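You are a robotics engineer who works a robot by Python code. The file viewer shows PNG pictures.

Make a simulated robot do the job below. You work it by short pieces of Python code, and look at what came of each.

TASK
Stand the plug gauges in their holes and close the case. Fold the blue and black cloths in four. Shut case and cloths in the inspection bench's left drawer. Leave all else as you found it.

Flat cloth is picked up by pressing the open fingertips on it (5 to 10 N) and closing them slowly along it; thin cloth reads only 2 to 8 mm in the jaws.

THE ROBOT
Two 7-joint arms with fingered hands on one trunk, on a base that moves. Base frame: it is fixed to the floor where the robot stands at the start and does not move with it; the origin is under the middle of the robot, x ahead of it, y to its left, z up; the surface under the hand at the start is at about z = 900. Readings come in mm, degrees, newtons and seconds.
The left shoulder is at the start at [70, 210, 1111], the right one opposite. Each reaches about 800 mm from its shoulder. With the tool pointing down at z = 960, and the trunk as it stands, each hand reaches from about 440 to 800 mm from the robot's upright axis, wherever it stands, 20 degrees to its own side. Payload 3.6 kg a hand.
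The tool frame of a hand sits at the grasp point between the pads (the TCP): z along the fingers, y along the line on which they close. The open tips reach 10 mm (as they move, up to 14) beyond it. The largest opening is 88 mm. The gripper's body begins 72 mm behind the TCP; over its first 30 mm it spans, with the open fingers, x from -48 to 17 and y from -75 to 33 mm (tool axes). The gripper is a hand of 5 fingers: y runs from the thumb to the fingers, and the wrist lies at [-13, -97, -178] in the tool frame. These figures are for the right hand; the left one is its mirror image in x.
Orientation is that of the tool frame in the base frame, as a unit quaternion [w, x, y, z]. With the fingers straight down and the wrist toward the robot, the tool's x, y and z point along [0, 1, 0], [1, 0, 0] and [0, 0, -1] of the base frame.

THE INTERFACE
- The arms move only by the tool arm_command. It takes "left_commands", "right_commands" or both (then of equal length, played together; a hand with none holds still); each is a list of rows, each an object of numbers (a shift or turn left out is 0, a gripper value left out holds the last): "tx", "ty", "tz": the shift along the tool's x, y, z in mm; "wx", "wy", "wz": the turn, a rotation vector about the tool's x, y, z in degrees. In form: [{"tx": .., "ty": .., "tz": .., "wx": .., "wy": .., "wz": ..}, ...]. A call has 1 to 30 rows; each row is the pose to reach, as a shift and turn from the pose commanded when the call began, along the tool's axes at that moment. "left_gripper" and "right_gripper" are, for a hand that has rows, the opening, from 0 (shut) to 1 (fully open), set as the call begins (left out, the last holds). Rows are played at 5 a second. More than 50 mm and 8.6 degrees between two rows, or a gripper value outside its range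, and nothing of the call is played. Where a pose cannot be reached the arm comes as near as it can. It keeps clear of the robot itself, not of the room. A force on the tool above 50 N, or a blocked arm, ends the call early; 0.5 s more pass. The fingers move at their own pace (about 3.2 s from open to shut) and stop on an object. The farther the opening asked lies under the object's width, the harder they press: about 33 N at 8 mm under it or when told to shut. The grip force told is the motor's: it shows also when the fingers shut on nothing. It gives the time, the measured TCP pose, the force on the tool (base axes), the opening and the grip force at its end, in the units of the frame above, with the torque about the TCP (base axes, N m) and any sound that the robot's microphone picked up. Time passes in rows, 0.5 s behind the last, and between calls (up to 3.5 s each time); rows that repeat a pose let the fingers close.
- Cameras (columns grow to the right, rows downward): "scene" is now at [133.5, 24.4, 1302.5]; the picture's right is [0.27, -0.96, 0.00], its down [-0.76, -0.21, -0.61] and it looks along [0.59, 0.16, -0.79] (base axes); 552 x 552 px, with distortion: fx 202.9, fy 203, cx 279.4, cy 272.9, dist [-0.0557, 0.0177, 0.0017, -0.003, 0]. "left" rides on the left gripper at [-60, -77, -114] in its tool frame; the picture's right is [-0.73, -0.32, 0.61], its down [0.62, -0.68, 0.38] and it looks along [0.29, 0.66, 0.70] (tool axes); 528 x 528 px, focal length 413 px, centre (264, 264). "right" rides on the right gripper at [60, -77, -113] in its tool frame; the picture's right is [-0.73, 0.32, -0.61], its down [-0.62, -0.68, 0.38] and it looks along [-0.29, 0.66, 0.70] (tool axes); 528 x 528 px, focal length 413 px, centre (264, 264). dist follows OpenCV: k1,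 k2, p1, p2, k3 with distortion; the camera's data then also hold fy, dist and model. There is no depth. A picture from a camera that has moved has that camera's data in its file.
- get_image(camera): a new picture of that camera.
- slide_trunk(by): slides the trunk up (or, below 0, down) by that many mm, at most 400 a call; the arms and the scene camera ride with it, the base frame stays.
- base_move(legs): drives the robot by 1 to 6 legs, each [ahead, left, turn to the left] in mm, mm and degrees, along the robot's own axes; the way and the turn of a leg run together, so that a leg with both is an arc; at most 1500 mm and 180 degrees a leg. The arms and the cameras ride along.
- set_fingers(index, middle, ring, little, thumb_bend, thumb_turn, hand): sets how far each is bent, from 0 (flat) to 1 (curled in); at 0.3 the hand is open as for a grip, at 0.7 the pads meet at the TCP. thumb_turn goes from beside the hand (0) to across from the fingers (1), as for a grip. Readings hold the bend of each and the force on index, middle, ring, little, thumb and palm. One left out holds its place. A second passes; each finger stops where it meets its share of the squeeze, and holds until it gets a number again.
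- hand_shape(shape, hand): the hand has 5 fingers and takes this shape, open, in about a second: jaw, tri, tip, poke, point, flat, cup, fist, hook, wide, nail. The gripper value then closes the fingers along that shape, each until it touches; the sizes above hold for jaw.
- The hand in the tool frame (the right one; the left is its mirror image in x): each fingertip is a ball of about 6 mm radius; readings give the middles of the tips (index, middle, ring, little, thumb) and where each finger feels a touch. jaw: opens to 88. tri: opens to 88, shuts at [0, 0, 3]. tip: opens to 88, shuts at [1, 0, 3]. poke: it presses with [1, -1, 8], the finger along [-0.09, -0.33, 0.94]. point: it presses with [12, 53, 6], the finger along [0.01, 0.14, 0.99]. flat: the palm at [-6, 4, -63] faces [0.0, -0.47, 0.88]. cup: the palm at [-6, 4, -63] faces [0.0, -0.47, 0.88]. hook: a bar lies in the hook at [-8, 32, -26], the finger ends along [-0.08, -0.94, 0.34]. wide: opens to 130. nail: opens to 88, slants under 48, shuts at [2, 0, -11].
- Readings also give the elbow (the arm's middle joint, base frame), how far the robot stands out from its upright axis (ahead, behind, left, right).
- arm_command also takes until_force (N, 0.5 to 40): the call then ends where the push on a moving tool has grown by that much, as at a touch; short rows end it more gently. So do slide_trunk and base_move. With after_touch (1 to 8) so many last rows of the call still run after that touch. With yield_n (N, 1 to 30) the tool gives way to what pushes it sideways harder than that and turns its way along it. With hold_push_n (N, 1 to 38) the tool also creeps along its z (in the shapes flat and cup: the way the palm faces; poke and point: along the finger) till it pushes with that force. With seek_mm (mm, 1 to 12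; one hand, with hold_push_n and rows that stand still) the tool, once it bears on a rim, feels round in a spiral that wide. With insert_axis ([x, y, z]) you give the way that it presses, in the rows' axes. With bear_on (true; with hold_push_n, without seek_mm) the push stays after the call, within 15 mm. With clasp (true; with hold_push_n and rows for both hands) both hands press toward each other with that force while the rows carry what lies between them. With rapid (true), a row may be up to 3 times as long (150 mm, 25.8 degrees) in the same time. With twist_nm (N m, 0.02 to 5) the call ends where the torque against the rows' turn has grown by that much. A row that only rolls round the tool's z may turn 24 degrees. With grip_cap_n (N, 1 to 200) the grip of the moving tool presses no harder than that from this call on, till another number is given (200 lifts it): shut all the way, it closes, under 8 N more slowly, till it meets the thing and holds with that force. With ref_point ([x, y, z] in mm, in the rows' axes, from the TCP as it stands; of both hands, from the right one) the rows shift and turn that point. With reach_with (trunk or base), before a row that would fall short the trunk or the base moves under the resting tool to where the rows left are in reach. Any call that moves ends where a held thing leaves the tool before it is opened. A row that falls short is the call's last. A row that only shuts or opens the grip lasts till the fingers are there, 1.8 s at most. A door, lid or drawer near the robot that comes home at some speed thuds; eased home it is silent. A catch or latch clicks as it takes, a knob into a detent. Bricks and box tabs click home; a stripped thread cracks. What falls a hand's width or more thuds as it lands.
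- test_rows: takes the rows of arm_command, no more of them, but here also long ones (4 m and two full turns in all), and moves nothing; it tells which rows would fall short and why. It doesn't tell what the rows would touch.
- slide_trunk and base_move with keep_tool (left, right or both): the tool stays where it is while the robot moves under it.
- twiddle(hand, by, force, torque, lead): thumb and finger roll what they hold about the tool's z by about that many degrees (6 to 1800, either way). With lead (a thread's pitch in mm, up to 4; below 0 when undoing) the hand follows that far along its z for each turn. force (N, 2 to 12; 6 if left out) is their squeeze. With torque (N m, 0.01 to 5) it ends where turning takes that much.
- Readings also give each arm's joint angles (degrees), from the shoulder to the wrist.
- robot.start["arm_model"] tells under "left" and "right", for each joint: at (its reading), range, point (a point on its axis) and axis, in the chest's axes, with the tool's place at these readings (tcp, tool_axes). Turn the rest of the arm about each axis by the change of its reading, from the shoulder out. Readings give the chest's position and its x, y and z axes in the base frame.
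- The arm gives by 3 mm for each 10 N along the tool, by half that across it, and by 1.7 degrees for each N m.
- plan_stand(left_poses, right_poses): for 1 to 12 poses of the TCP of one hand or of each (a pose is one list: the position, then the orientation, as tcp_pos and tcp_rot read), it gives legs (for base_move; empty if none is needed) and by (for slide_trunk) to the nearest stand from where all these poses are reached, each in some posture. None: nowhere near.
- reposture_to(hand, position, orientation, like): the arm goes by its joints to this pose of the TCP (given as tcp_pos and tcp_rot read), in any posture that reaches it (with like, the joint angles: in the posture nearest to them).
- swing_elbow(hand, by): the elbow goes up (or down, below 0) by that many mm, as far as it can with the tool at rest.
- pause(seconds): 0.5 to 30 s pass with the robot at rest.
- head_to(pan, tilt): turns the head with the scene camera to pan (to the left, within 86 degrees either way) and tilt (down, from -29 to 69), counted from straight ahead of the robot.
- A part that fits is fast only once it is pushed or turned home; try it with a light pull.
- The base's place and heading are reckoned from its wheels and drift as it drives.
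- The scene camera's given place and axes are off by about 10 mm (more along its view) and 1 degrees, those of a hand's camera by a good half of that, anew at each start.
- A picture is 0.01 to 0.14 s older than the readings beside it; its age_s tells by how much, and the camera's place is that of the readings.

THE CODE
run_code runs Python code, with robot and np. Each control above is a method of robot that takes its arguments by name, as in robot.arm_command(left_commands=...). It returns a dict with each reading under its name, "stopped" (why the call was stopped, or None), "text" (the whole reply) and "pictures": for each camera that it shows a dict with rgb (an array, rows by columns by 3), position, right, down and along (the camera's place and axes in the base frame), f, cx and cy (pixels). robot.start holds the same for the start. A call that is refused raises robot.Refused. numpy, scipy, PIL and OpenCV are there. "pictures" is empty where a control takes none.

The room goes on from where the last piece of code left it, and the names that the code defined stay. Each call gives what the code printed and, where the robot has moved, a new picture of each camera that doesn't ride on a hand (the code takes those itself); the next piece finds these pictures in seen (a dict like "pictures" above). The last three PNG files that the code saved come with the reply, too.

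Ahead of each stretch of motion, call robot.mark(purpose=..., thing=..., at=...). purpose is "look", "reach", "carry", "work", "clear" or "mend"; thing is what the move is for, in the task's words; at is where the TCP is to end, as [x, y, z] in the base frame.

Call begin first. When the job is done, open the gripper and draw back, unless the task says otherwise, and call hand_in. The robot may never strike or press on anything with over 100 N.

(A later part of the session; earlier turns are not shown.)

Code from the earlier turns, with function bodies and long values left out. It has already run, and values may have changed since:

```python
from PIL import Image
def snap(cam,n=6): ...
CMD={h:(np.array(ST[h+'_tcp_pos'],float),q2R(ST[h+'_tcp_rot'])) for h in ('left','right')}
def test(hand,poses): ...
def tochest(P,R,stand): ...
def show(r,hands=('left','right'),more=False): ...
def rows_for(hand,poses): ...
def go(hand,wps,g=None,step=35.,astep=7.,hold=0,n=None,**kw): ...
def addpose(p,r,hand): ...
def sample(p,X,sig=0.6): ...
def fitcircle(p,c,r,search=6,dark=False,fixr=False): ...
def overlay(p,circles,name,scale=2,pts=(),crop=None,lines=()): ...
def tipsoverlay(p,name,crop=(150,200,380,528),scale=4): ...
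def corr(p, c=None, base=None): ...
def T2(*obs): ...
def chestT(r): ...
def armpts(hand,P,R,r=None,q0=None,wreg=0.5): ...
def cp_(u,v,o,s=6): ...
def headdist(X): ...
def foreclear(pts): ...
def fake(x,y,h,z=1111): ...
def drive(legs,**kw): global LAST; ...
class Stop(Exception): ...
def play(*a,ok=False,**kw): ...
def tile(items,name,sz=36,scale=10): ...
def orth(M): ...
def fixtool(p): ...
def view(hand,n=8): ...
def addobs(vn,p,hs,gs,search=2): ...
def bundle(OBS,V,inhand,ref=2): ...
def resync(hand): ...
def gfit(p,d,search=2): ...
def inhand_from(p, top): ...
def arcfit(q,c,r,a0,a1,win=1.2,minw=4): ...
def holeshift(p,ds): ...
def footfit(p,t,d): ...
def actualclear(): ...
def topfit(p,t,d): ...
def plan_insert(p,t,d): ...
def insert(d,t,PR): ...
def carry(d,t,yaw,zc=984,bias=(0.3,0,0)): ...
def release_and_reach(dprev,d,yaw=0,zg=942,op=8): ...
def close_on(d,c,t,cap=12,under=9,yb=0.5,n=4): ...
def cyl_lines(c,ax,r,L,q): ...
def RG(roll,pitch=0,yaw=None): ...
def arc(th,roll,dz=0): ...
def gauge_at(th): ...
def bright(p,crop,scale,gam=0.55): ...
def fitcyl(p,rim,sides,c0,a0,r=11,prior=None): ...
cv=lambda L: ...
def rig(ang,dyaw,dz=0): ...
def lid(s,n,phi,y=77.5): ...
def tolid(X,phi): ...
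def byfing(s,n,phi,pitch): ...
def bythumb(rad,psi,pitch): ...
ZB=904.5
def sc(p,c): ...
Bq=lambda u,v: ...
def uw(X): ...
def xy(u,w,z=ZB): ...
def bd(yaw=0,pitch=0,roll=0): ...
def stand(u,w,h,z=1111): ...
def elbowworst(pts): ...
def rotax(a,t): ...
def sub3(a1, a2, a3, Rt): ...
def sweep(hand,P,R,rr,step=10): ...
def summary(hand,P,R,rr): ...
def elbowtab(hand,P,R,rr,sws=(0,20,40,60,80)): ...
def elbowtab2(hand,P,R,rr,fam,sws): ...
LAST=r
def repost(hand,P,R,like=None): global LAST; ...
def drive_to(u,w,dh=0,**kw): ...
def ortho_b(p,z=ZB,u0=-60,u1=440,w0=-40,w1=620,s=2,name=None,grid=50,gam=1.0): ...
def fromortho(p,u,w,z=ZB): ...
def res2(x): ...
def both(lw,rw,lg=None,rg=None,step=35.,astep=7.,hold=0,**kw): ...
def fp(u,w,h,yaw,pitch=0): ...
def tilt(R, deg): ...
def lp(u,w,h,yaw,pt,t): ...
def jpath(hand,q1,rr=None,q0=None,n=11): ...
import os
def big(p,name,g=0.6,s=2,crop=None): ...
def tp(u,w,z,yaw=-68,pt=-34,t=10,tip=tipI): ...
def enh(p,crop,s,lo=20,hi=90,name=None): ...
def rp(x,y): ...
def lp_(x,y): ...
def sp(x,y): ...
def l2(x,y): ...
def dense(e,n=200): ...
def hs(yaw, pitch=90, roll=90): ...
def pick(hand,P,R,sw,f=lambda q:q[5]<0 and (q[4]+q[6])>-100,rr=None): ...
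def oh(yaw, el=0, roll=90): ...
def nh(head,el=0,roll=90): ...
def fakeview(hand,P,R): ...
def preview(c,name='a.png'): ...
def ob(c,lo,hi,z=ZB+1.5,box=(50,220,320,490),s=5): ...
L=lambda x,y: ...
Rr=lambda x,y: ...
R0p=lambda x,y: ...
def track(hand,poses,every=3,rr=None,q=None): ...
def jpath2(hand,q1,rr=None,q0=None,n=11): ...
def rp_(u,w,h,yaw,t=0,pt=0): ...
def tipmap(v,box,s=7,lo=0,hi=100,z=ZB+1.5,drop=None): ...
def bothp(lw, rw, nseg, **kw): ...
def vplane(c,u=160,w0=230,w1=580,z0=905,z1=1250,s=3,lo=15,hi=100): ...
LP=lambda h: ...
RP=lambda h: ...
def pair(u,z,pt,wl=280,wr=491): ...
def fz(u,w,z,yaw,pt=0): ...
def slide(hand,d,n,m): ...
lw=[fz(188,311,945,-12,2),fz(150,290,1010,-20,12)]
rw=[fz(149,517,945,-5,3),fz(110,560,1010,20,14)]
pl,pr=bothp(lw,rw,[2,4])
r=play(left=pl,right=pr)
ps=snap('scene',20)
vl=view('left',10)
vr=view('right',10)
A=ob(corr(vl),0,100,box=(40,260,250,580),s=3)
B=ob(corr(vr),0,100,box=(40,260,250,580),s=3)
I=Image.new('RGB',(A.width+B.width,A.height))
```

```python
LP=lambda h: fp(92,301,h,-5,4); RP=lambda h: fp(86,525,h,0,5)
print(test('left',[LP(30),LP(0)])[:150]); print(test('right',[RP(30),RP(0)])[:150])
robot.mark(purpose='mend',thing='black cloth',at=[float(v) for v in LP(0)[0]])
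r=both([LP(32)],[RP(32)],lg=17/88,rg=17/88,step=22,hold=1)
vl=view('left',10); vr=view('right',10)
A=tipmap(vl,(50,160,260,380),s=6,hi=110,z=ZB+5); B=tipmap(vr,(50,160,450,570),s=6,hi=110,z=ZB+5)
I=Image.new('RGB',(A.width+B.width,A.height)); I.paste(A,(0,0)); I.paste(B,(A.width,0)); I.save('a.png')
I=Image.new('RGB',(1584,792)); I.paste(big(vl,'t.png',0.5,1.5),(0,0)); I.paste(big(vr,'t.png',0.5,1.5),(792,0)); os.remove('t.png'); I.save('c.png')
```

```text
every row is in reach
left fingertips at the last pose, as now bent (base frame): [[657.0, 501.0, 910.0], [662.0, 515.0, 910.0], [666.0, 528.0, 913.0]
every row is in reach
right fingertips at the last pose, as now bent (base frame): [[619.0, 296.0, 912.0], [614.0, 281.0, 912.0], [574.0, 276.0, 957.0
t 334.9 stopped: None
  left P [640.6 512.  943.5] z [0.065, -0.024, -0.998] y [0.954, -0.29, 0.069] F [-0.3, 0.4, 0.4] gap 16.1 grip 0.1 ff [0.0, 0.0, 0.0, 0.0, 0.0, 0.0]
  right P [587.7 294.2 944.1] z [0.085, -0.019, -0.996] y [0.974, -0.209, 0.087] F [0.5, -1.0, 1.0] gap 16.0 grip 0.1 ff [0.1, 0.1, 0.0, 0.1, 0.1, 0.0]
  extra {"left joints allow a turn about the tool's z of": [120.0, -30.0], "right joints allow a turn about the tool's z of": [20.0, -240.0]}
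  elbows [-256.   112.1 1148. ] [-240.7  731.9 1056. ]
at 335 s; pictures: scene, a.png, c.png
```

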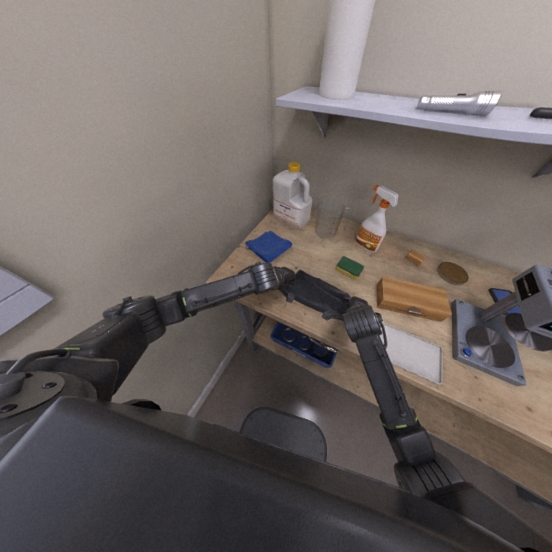

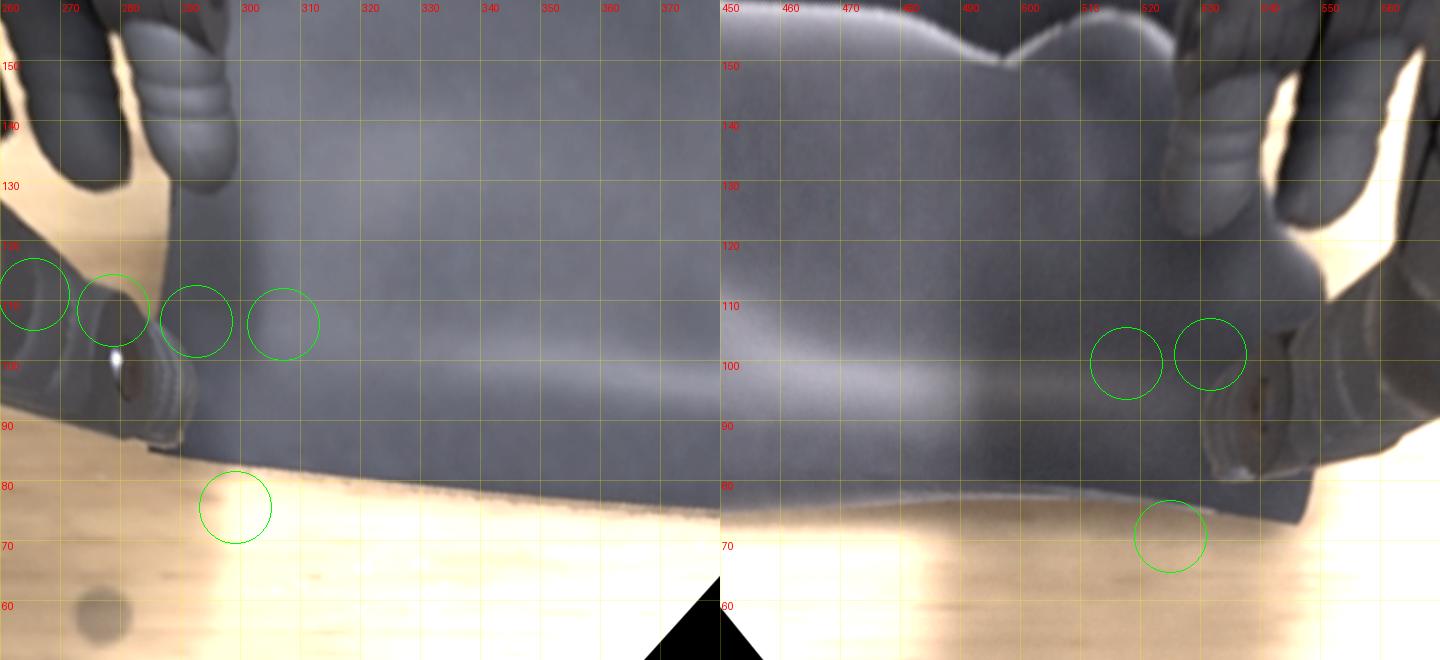

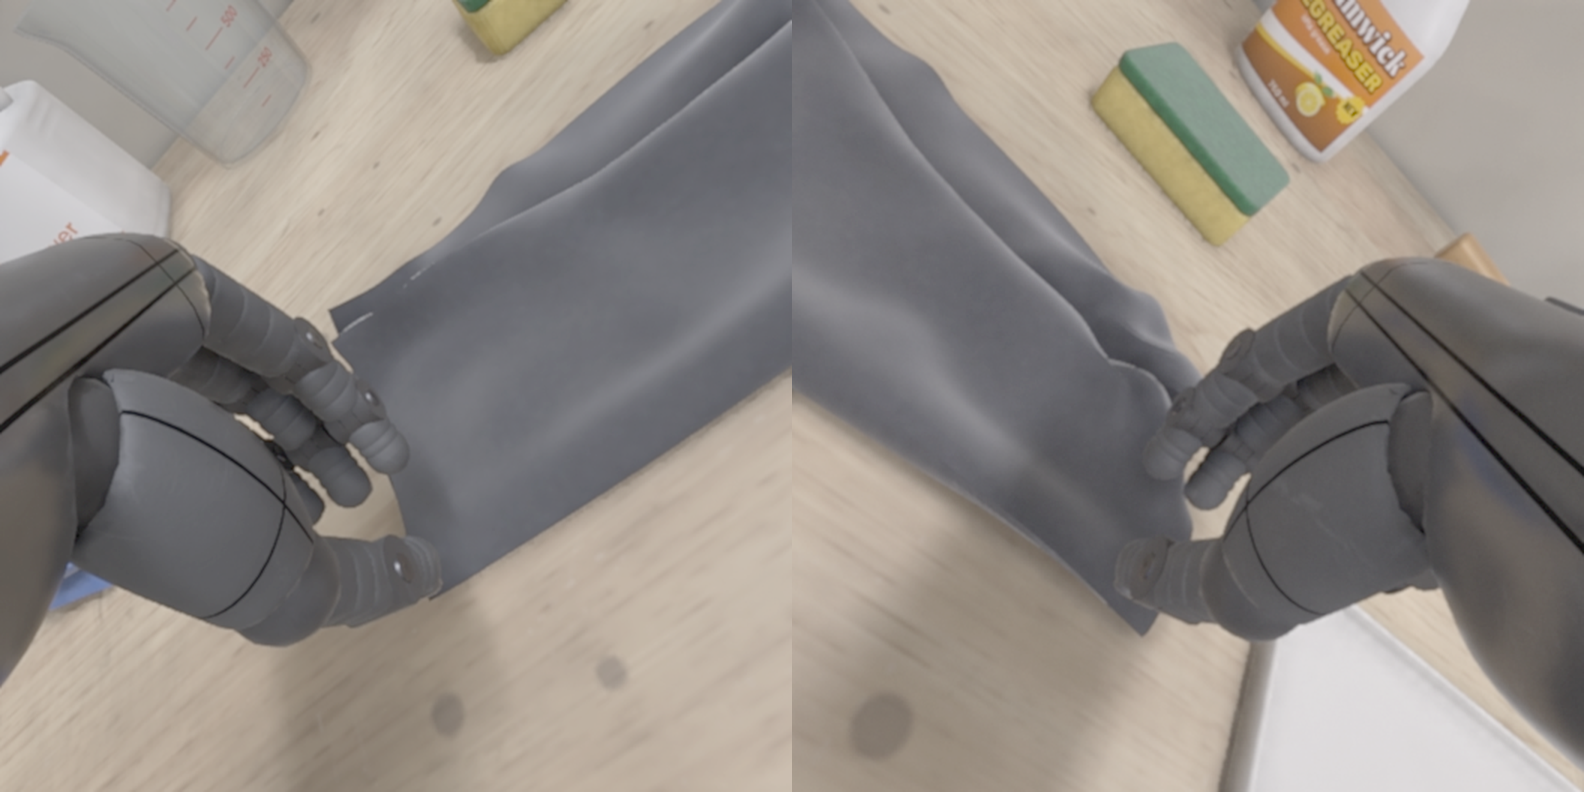

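```python
LP=lambda h: fp(93.5,304,h,-5,4); RP=lambda h: fp(86.5,525,h,0,5)
r=both([LP(4)],[RP(4)],step=11)
r=play(left=[CMD['left']]*4,right=[CMD['right']]*4,hold_push_n=7)
r=play(left=[CMD['left']]*6,right=[CMD['right']]*6,lg=0,rg=0,hold_push_n=7,grip_cap_n=10,more=True)
lw=[fp(94,304,12,-5,5),fp(104,304,45,-6,10)]; rw=[fp(87,525,12,0,6),fp(98,524,45,2,11)]
pl,pr=bothp(lw,rw,[2,2]); r=play(left=pl,right=pr,more=True)
vl=view('left',6); vr=view('right',6)
I=Image.new('RGB',(1584,792)); I.paste(big(vl,'t.png',0.5,1.5),(0,0)); I.paste(big(vr,'t.png',0.5,1.5),(792,0)); os.remove('t.png'); I.save('c.png')
```

```text
t 336.2 stopped: None
  left P [641.4 508.8 915.7] z [0.064, -0.022, -0.998] y [0.955, -0.29, 0.068] F [-0.6, 0.0, 0.5] gap 16.0 grip 0.0 ff [0.0, 0.0, 0.0, 0.0, 0.1, 0.0]
  right P [588.4 294.  916.3] z [0.085, -0.019, -0.996] y [0.974, -0.209, 0.087] F [0.9, -1.1, 0.4] gap 15.9 grip 0.0 ff [0.0, 0.1, 0.1, 0.0, 0.0, 0.0]
  extra {"left joints allow a turn about the tool's z of": [120.0, -40.0], "right joints allow a turn about the tool's z of": [30.0, -230.0]}
  elbows [-256.6  123.5 1138. ] [-245.8  732.  1055. ]
t 337.7 stopped: None
  left P [641.4 508.5 911.3] z [0.062, -0.024, -0.998] y [0.954, -0.292, 0.066] F [-1.8, 0.4, 9.3] gap 17.7 grip 0.0 ff [0.0, 0.0, 0.0, 0.1, 8.5, 0.0]
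  right P [588.5 294.4 910.7] z [0.085, -0.016, -0.996] y [0.974, -0.209, 0.086] F [-0.2, -0.5, 6.0] gap 20.2 grip 4.5 ff [0.0, 0.0, 0.0, 0.1, 5.5, 0.0]
  extra {'left_mean force': [-0.82, 0.26, 4.78], 'left_touch': [None, None, None, None, [-3.3, -16.9, 10.4]], 'right_mean force': [0.43, -0.97, 3.79], 'right_touch': [None, None, None, None, [4.6, -18.0, 8.9]], "left joints allow a turn about the tool's z of": [120.0, -60.0], "right joints allow a turn about the tool's z of": [30.0, -230.0]}
t 339.6 stopped: stopped in row 1 (right hand): the held thing left the tool; the commanded pose is now the measured one
  left P [643.  508.1 911.6] z [0.065, -0.021, -0.998] y [0.954, -0.29, 0.069] F [-0.3, 0.0, 1.2] gap 0.0 grip 10.2 ff [0.0, 0.1, 0.0, 0.1, 0.1, 0.0]
   q [33.6, 32.0, -61.2, 90.6, 17.6, -50.6, 43.5] elbow [338.0, 755.9, 1136.0] tips [[-6.3, 0.5, 3.1], [9.5, 0.0, 3.0], [22.9, -1.8, 0.5], [34.6, 0.0, -9.4], [0.8, -2.0, 2.3]] bend [0.71, 0.72, 0.72, 0.72, 0.7, 1.0] T [-0.01, 0.01, 0.05]
  right P [590.9 293.9 910.7] z [0.092, -0.018, -0.996] y [0.973, -0.21, 0.094] F [0.5, -2.3, 7.5] gap 0.0 grip 0.0 ff [0.0, 0.1, 0.0, 0.0, 0.1, 0.1]
   q [4.6, 8.7, -29.0, 100.8, -18.9, -68.9, 45.1] elbow [221.0, 163.0, 1054.0] tips [[7.2, 2.8, 4.1], [-7.1, 3.0, 3.3], [-20.3, -5.7, -46.8], [-30.6, -7.3, -52.8], [0.4, -4.4, 2.3]] bend [0.69, 0.71, 0.95, 0.97, 0.72, 1.0] T [0.15, 0.05, 0.12]
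  extra {"left joints allow a turn about the tool's z of": [120.0, -60.0], "right joints allow a turn about the tool's z of": [30.0, -230.0], 'stopped in row 1 (right hand)': 'the held thing left the tool; the commanded pose is now the measured one'}
Traceback (most recent call last):
  File "code162", line 4, in <module>
    r=play(left=[CMD['left']]*6,right=[CMD['right']]*6,lg=0,rg=0,hold_push_n=7,grip_cap_n=10,more=True)
  File "code22", line 6, in play
    if r.get('stopped') and not ok: raise Stop(r['stopped'])
                                    ^^^^^^^^^^^^^^^^^^^^^^^^
Stop: stopped in row 1 (right hand): the held thing left the tool; the commanded pose is now the measured one
at 340 s; pictures: scene
```

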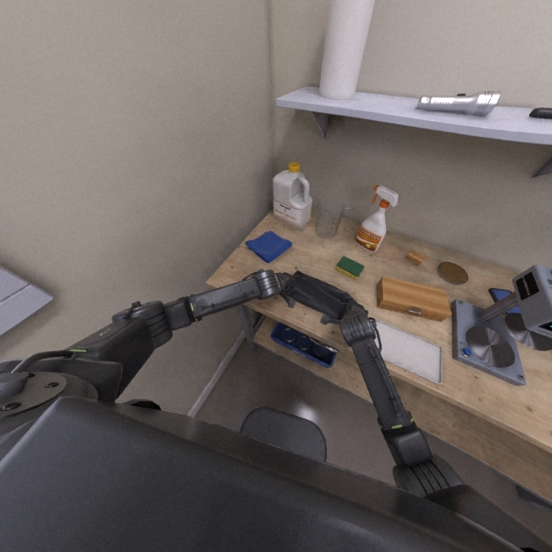

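```python
vl=view('left',10); vr=view('right',10); ps=snap('scene',16)
I=Image.new('RGB',(1900,950)); I.paste(big(vl,'t.png',0.5,1.8),(0,0)); I.paste(big(vr,'t.png',0.5,1.8),(950,0)); os.remove('t.png'); I.save('c.png')
ob(corr(ps),15,110,box=(0,280,210,580),s=3).save('a.png')
```

```text
at 341 s; pictures: c.png, a.png
```

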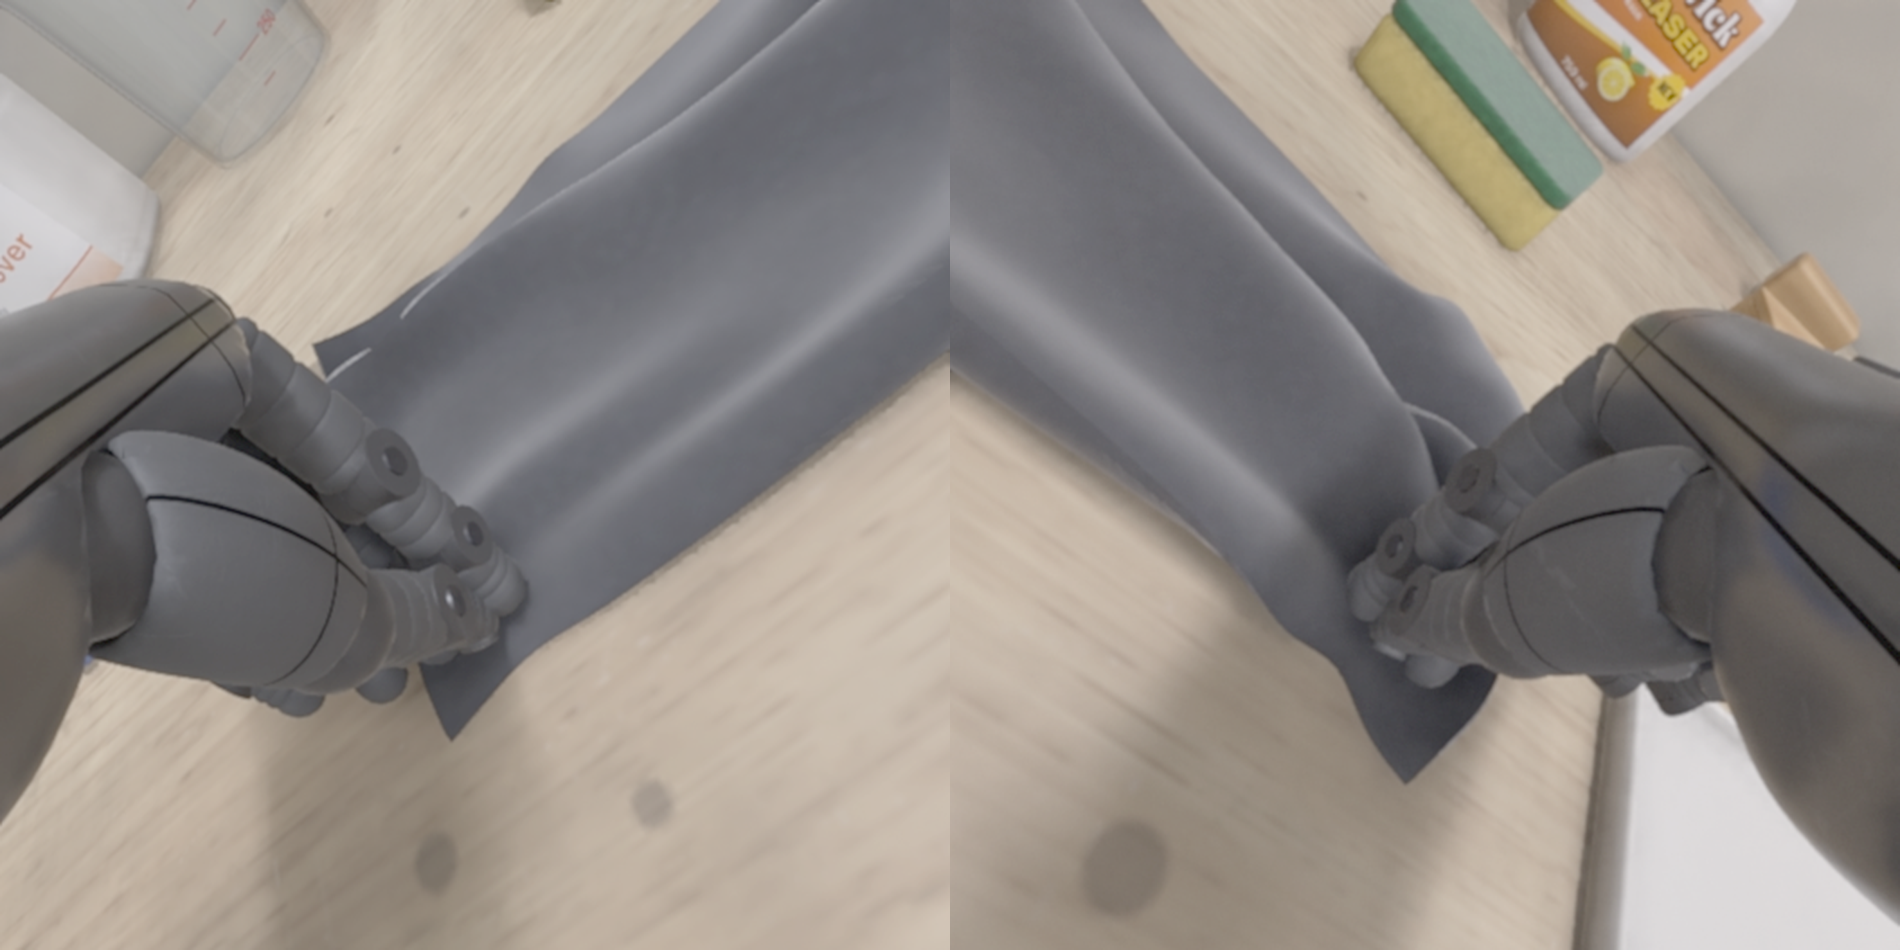

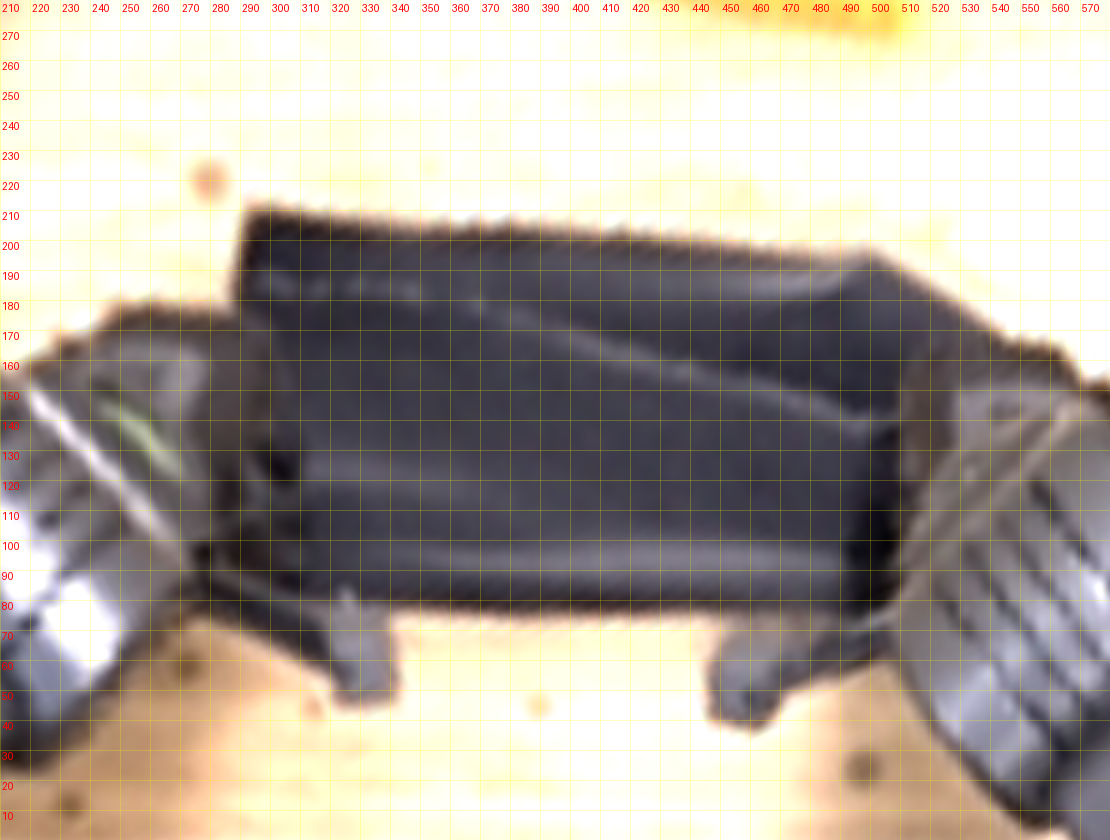

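```python
S=snap('scene',8); vl=view('left'); vr=view('right')
big(S,'s.png',0.55,2)
A=big(vl,'l.png',0.5,1.5); B=big(vr,'r.png',0.5,1.5)
W=Image.new('RGB',(A.width*2,A.height)); W.paste(A,(0,0)); W.paste(B,(A.width,0)); W.save('lr.png')
I=ob(corr(S),0,110,box=(-20,400,0,640),s=2.2); I.save('o.png')
import os
os.remove('l.png'); os.remove('r.png')
show(LAST,more=True)
print(uw(CMD['left'][0]),uw(CMD['right'][0]))
```

```text
t 339.6 stopped: stopped in row 1 (right hand): the held thing left the tool; the commanded pose is now the measured one
  left P [643.  508.1 911.6] z [0.065, -0.021, -0.998] y [0.954, -0.29, 0.069] F [-0.3, 0.0, 1.2] gap 0.0 grip 10.2 ff [0.0, 0.1, 0.0, 0.1, 0.1, 0.0]
   q [33.6, 32.0, -61.2, 90.6, 17.6, -50.6, 43.5] elbow [338.0, 755.9, 1136.0] tips [[-6.3, 0.5, 3.1], [9.5, 0.0, 3.0], [22.9, -1.8, 0.5], [34.6, 0.0, -9.4], [0.8, -2.0, 2.3]] bend [0.71, 0.72, 0.72, 0.72, 0.7, 1.0] T [-0.01, 0.01, 0.05]
  right P [590.9 293.9 910.7] z [0.092, -0.018, -0.996] y [0.973, -0.21, 0.094] F [0.5, -2.3, 7.5] gap 0.0 grip 0.0 ff [0.0, 0.1, 0.0, 0.0, 0.1, 0.1]
   q [4.6, 8.7, -29.0, 100.8, -18.9, -68.9, 45.1] elbow [221.0, 163.0, 1054.0] tips [[7.2, 2.8, 4.1], [-7.1, 3.0, 3.3], [-20.3, -5.7, -46.8], [-30.6, -7.3, -52.8], [0.4, -4.4, 2.3]] bend [0.69, 0.71, 0.95, 0.97, 0.72, 1.0] T [0.15, 0.05, 0.12]
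  extra {"left joints allow a turn about the tool's z of": [120.0, -60.0], "right joints allow a turn about the tool's z of": [30.0, -230.0], 'stopped in row 1 (right hand)': 'the held thing left the tool; the commanded pose is now the measured one'}
[ 94.5 304.3 911.6] [ 88.9 524.7 910.7]
at 341 s; pictures: s.png, lr.png, o.png
```

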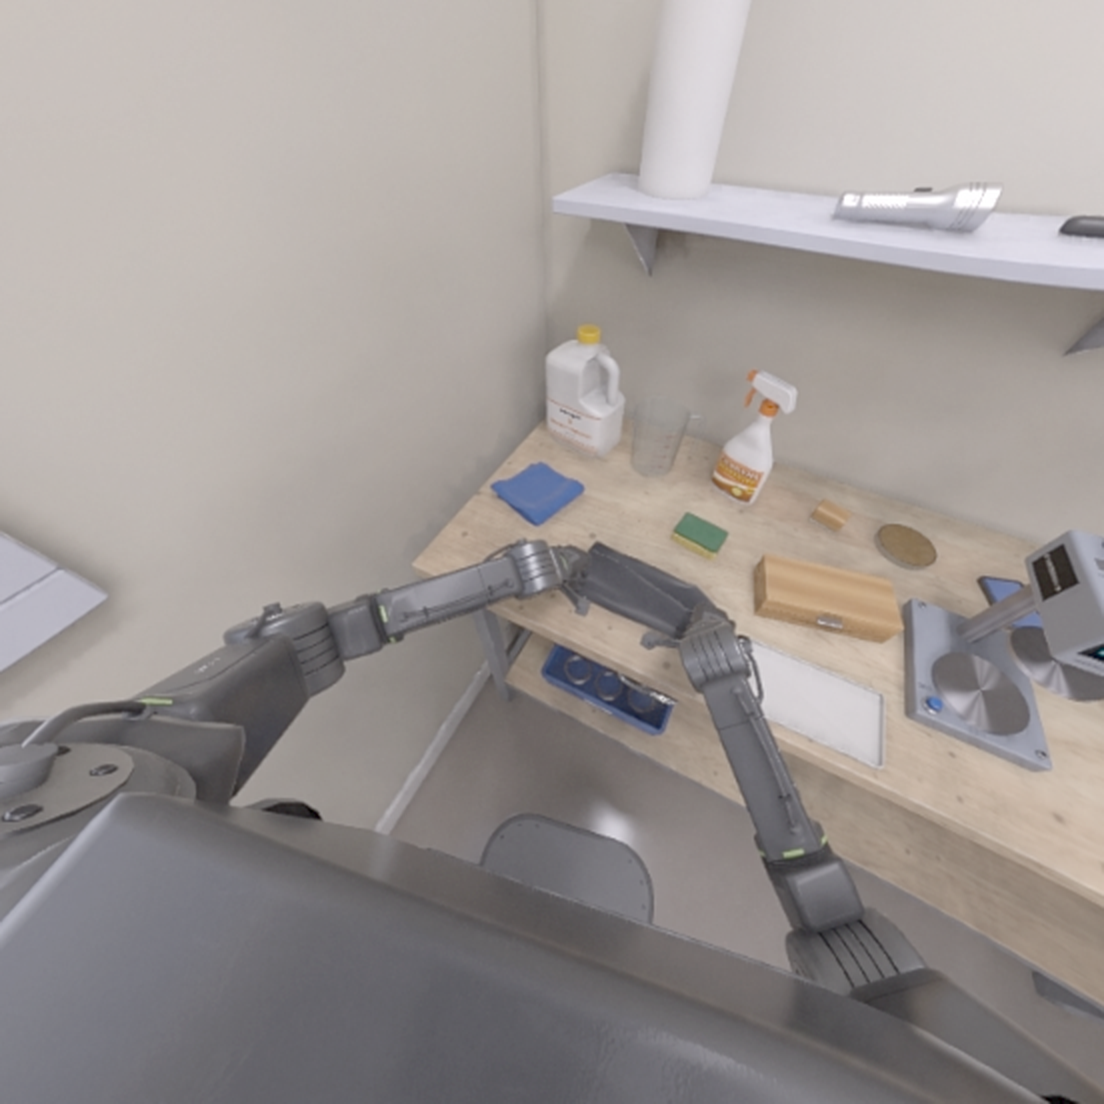

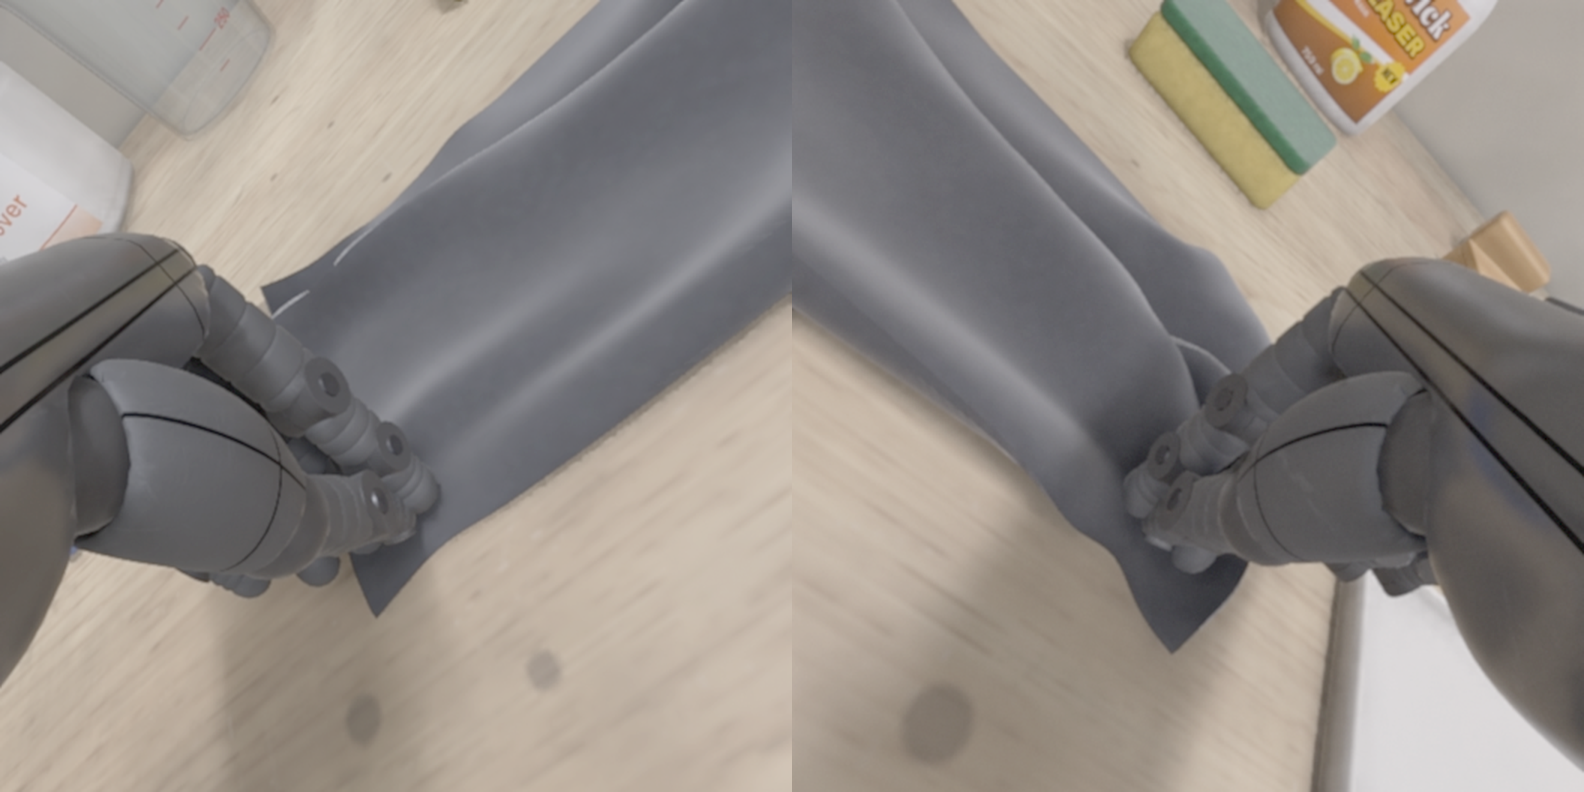

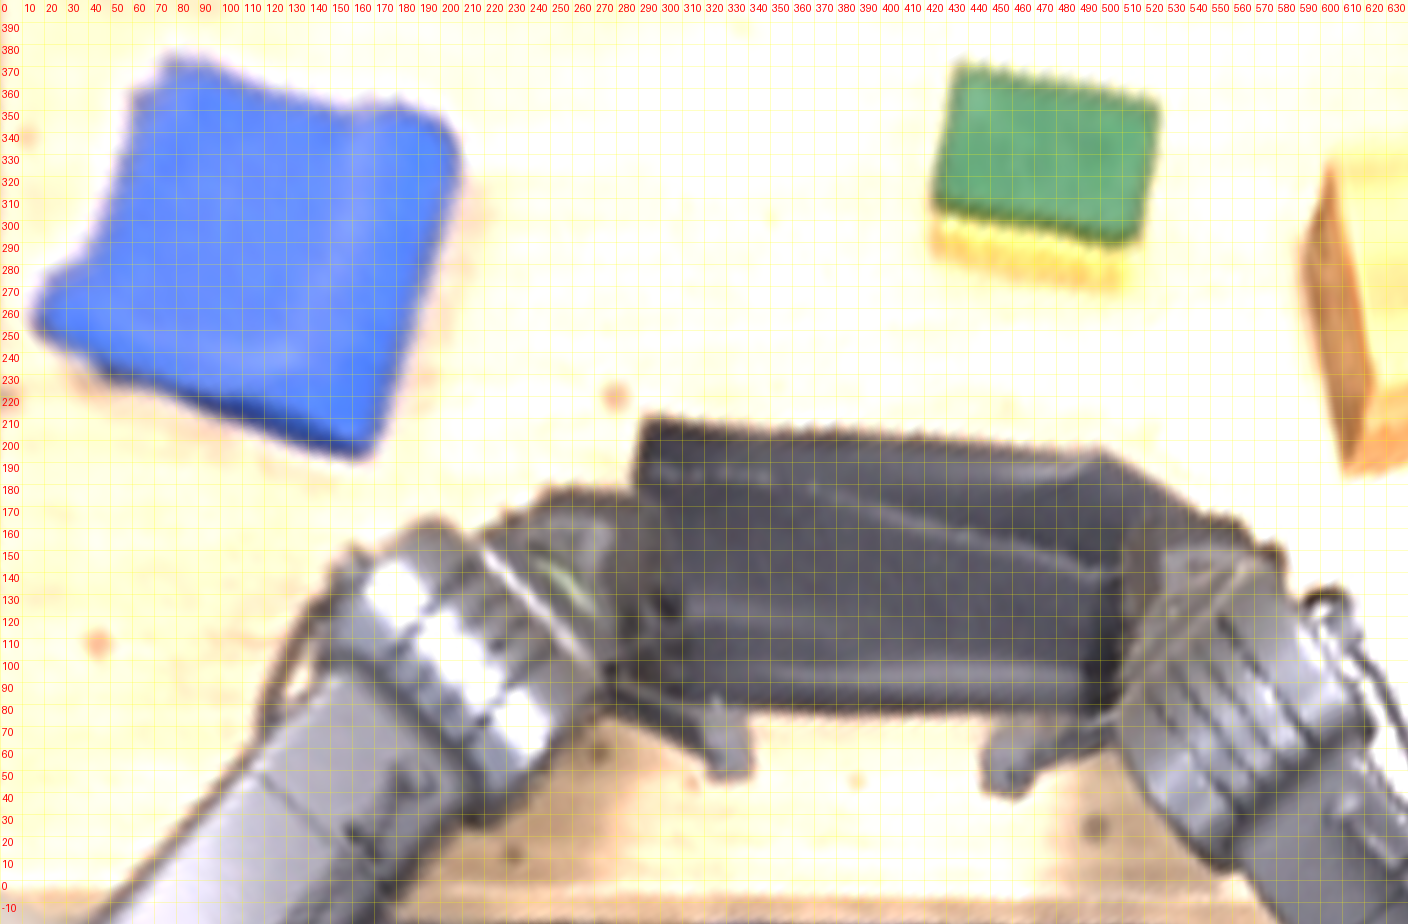

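```python
tipmap(vl,(40,230,250,440),s=5,hi=110).save('a.png')
tipmap(vr,(40,230,410,600),s=5,hi=110).save('b.png')
```

```text
at 341 s; pictures: a.png, b.png
```

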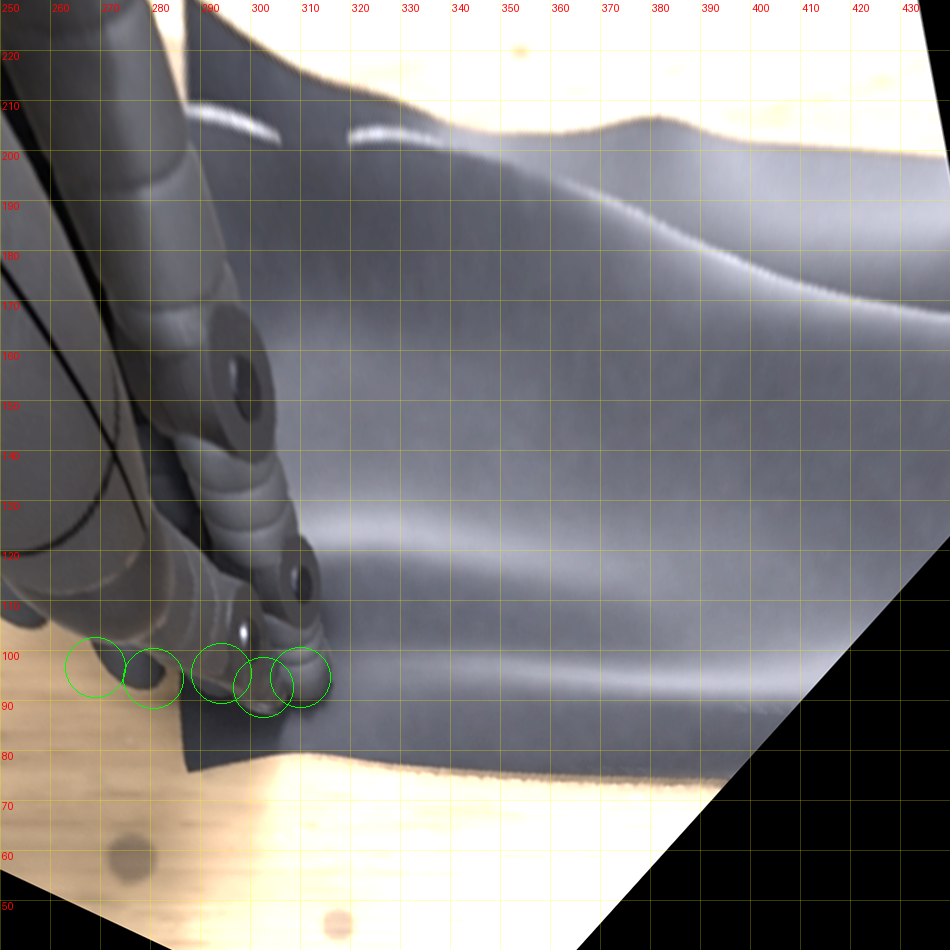

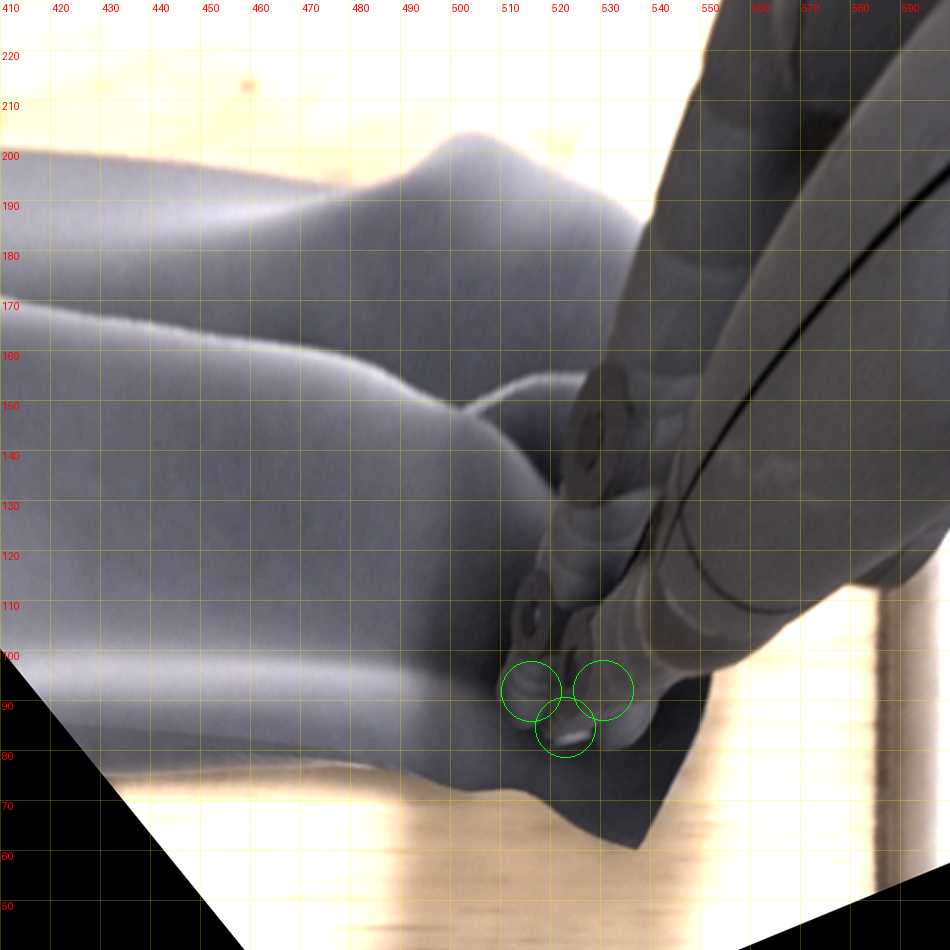

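```python
robot.mark(purpose='mend',thing='black cloth',at=xy(104,304,920).tolist())
lw=[fz(96,304,921,-4,3),fz(104,304,922,-3,1)]
rw=[fz(90,525,921,1,4),fz(94,522,922,4,1)]
pl,pr=bothp(lw,rw,[2,3])
r=play(left=pl,right=pr,lg=0.31,rg=0.31,ok=True,more=True)
vl=view('left'); vr=view('right')
tipmap(vl,(40,230,250,440),s=5,hi=110).save('a.png')
tipmap(vr,(40,230,410,600),s=5,hi=110).save('b.png')
big(vr,'r.png',0.5,2)
```

```text
t 342.2 stopped: None
  left P [652.  506.5 925.7] z [0.015, -0.003, -1.0] y [0.965, -0.263, 0.016] F [-0.6, -0.4, 0.6] gap 25.0 grip 0.0 ff [0.0, 0.0, 0.0, 0.0, 0.0, 0.0]
   q [36.5, 30.6, -60.7, 89.9, 21.5, -55.8, 42.3] elbow [351.0, 750.0, 1143.0] tips [[-4.7, 20.1, 4.3], [9.0, 19.7, 3.0], [22.8, 19.6, 0.4], [36.7, 22.5, -9.3], [-0.4, -19.8, 3.1]] bend [0.57, 0.58, 0.58, 0.58, 0.59, 1.0] T [0.03, 0.01, 0.08]
  right P [595.5 295.4 923.2] z [0.017, -0.004, -1.0] y [0.989, -0.147, 0.017] F [0.4, -1.3, 0.5] gap 27.9 grip 0.1 ff [0.1, 0.0, 0.1, 0.0, 0.0, 0.1]
   q [7.8, 9.4, -28.1, 101.6, -11.2, -73.6, 38.7] elbow [238.0, 159.0, 1058.0] tips [[6.7, 19.7, 4.2], [-7.0, 18.9, 2.6], [-20.3, -5.7, -46.8], [-31.2, -7.5, -52.2], [-0.8, -20.4, 1.8]] bend [0.58, 0.58, 0.96, 0.96, 0.58, 1.0] T [0.17, 0.11, 0.09]
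  extra {"left joints allow a turn about the tool's z of": [110.0, -40.0], "right joints allow a turn about the tool's z of": [20.0, -170.0]}
at 342 s; pictures: scene, a.png, b.png, r.png
```

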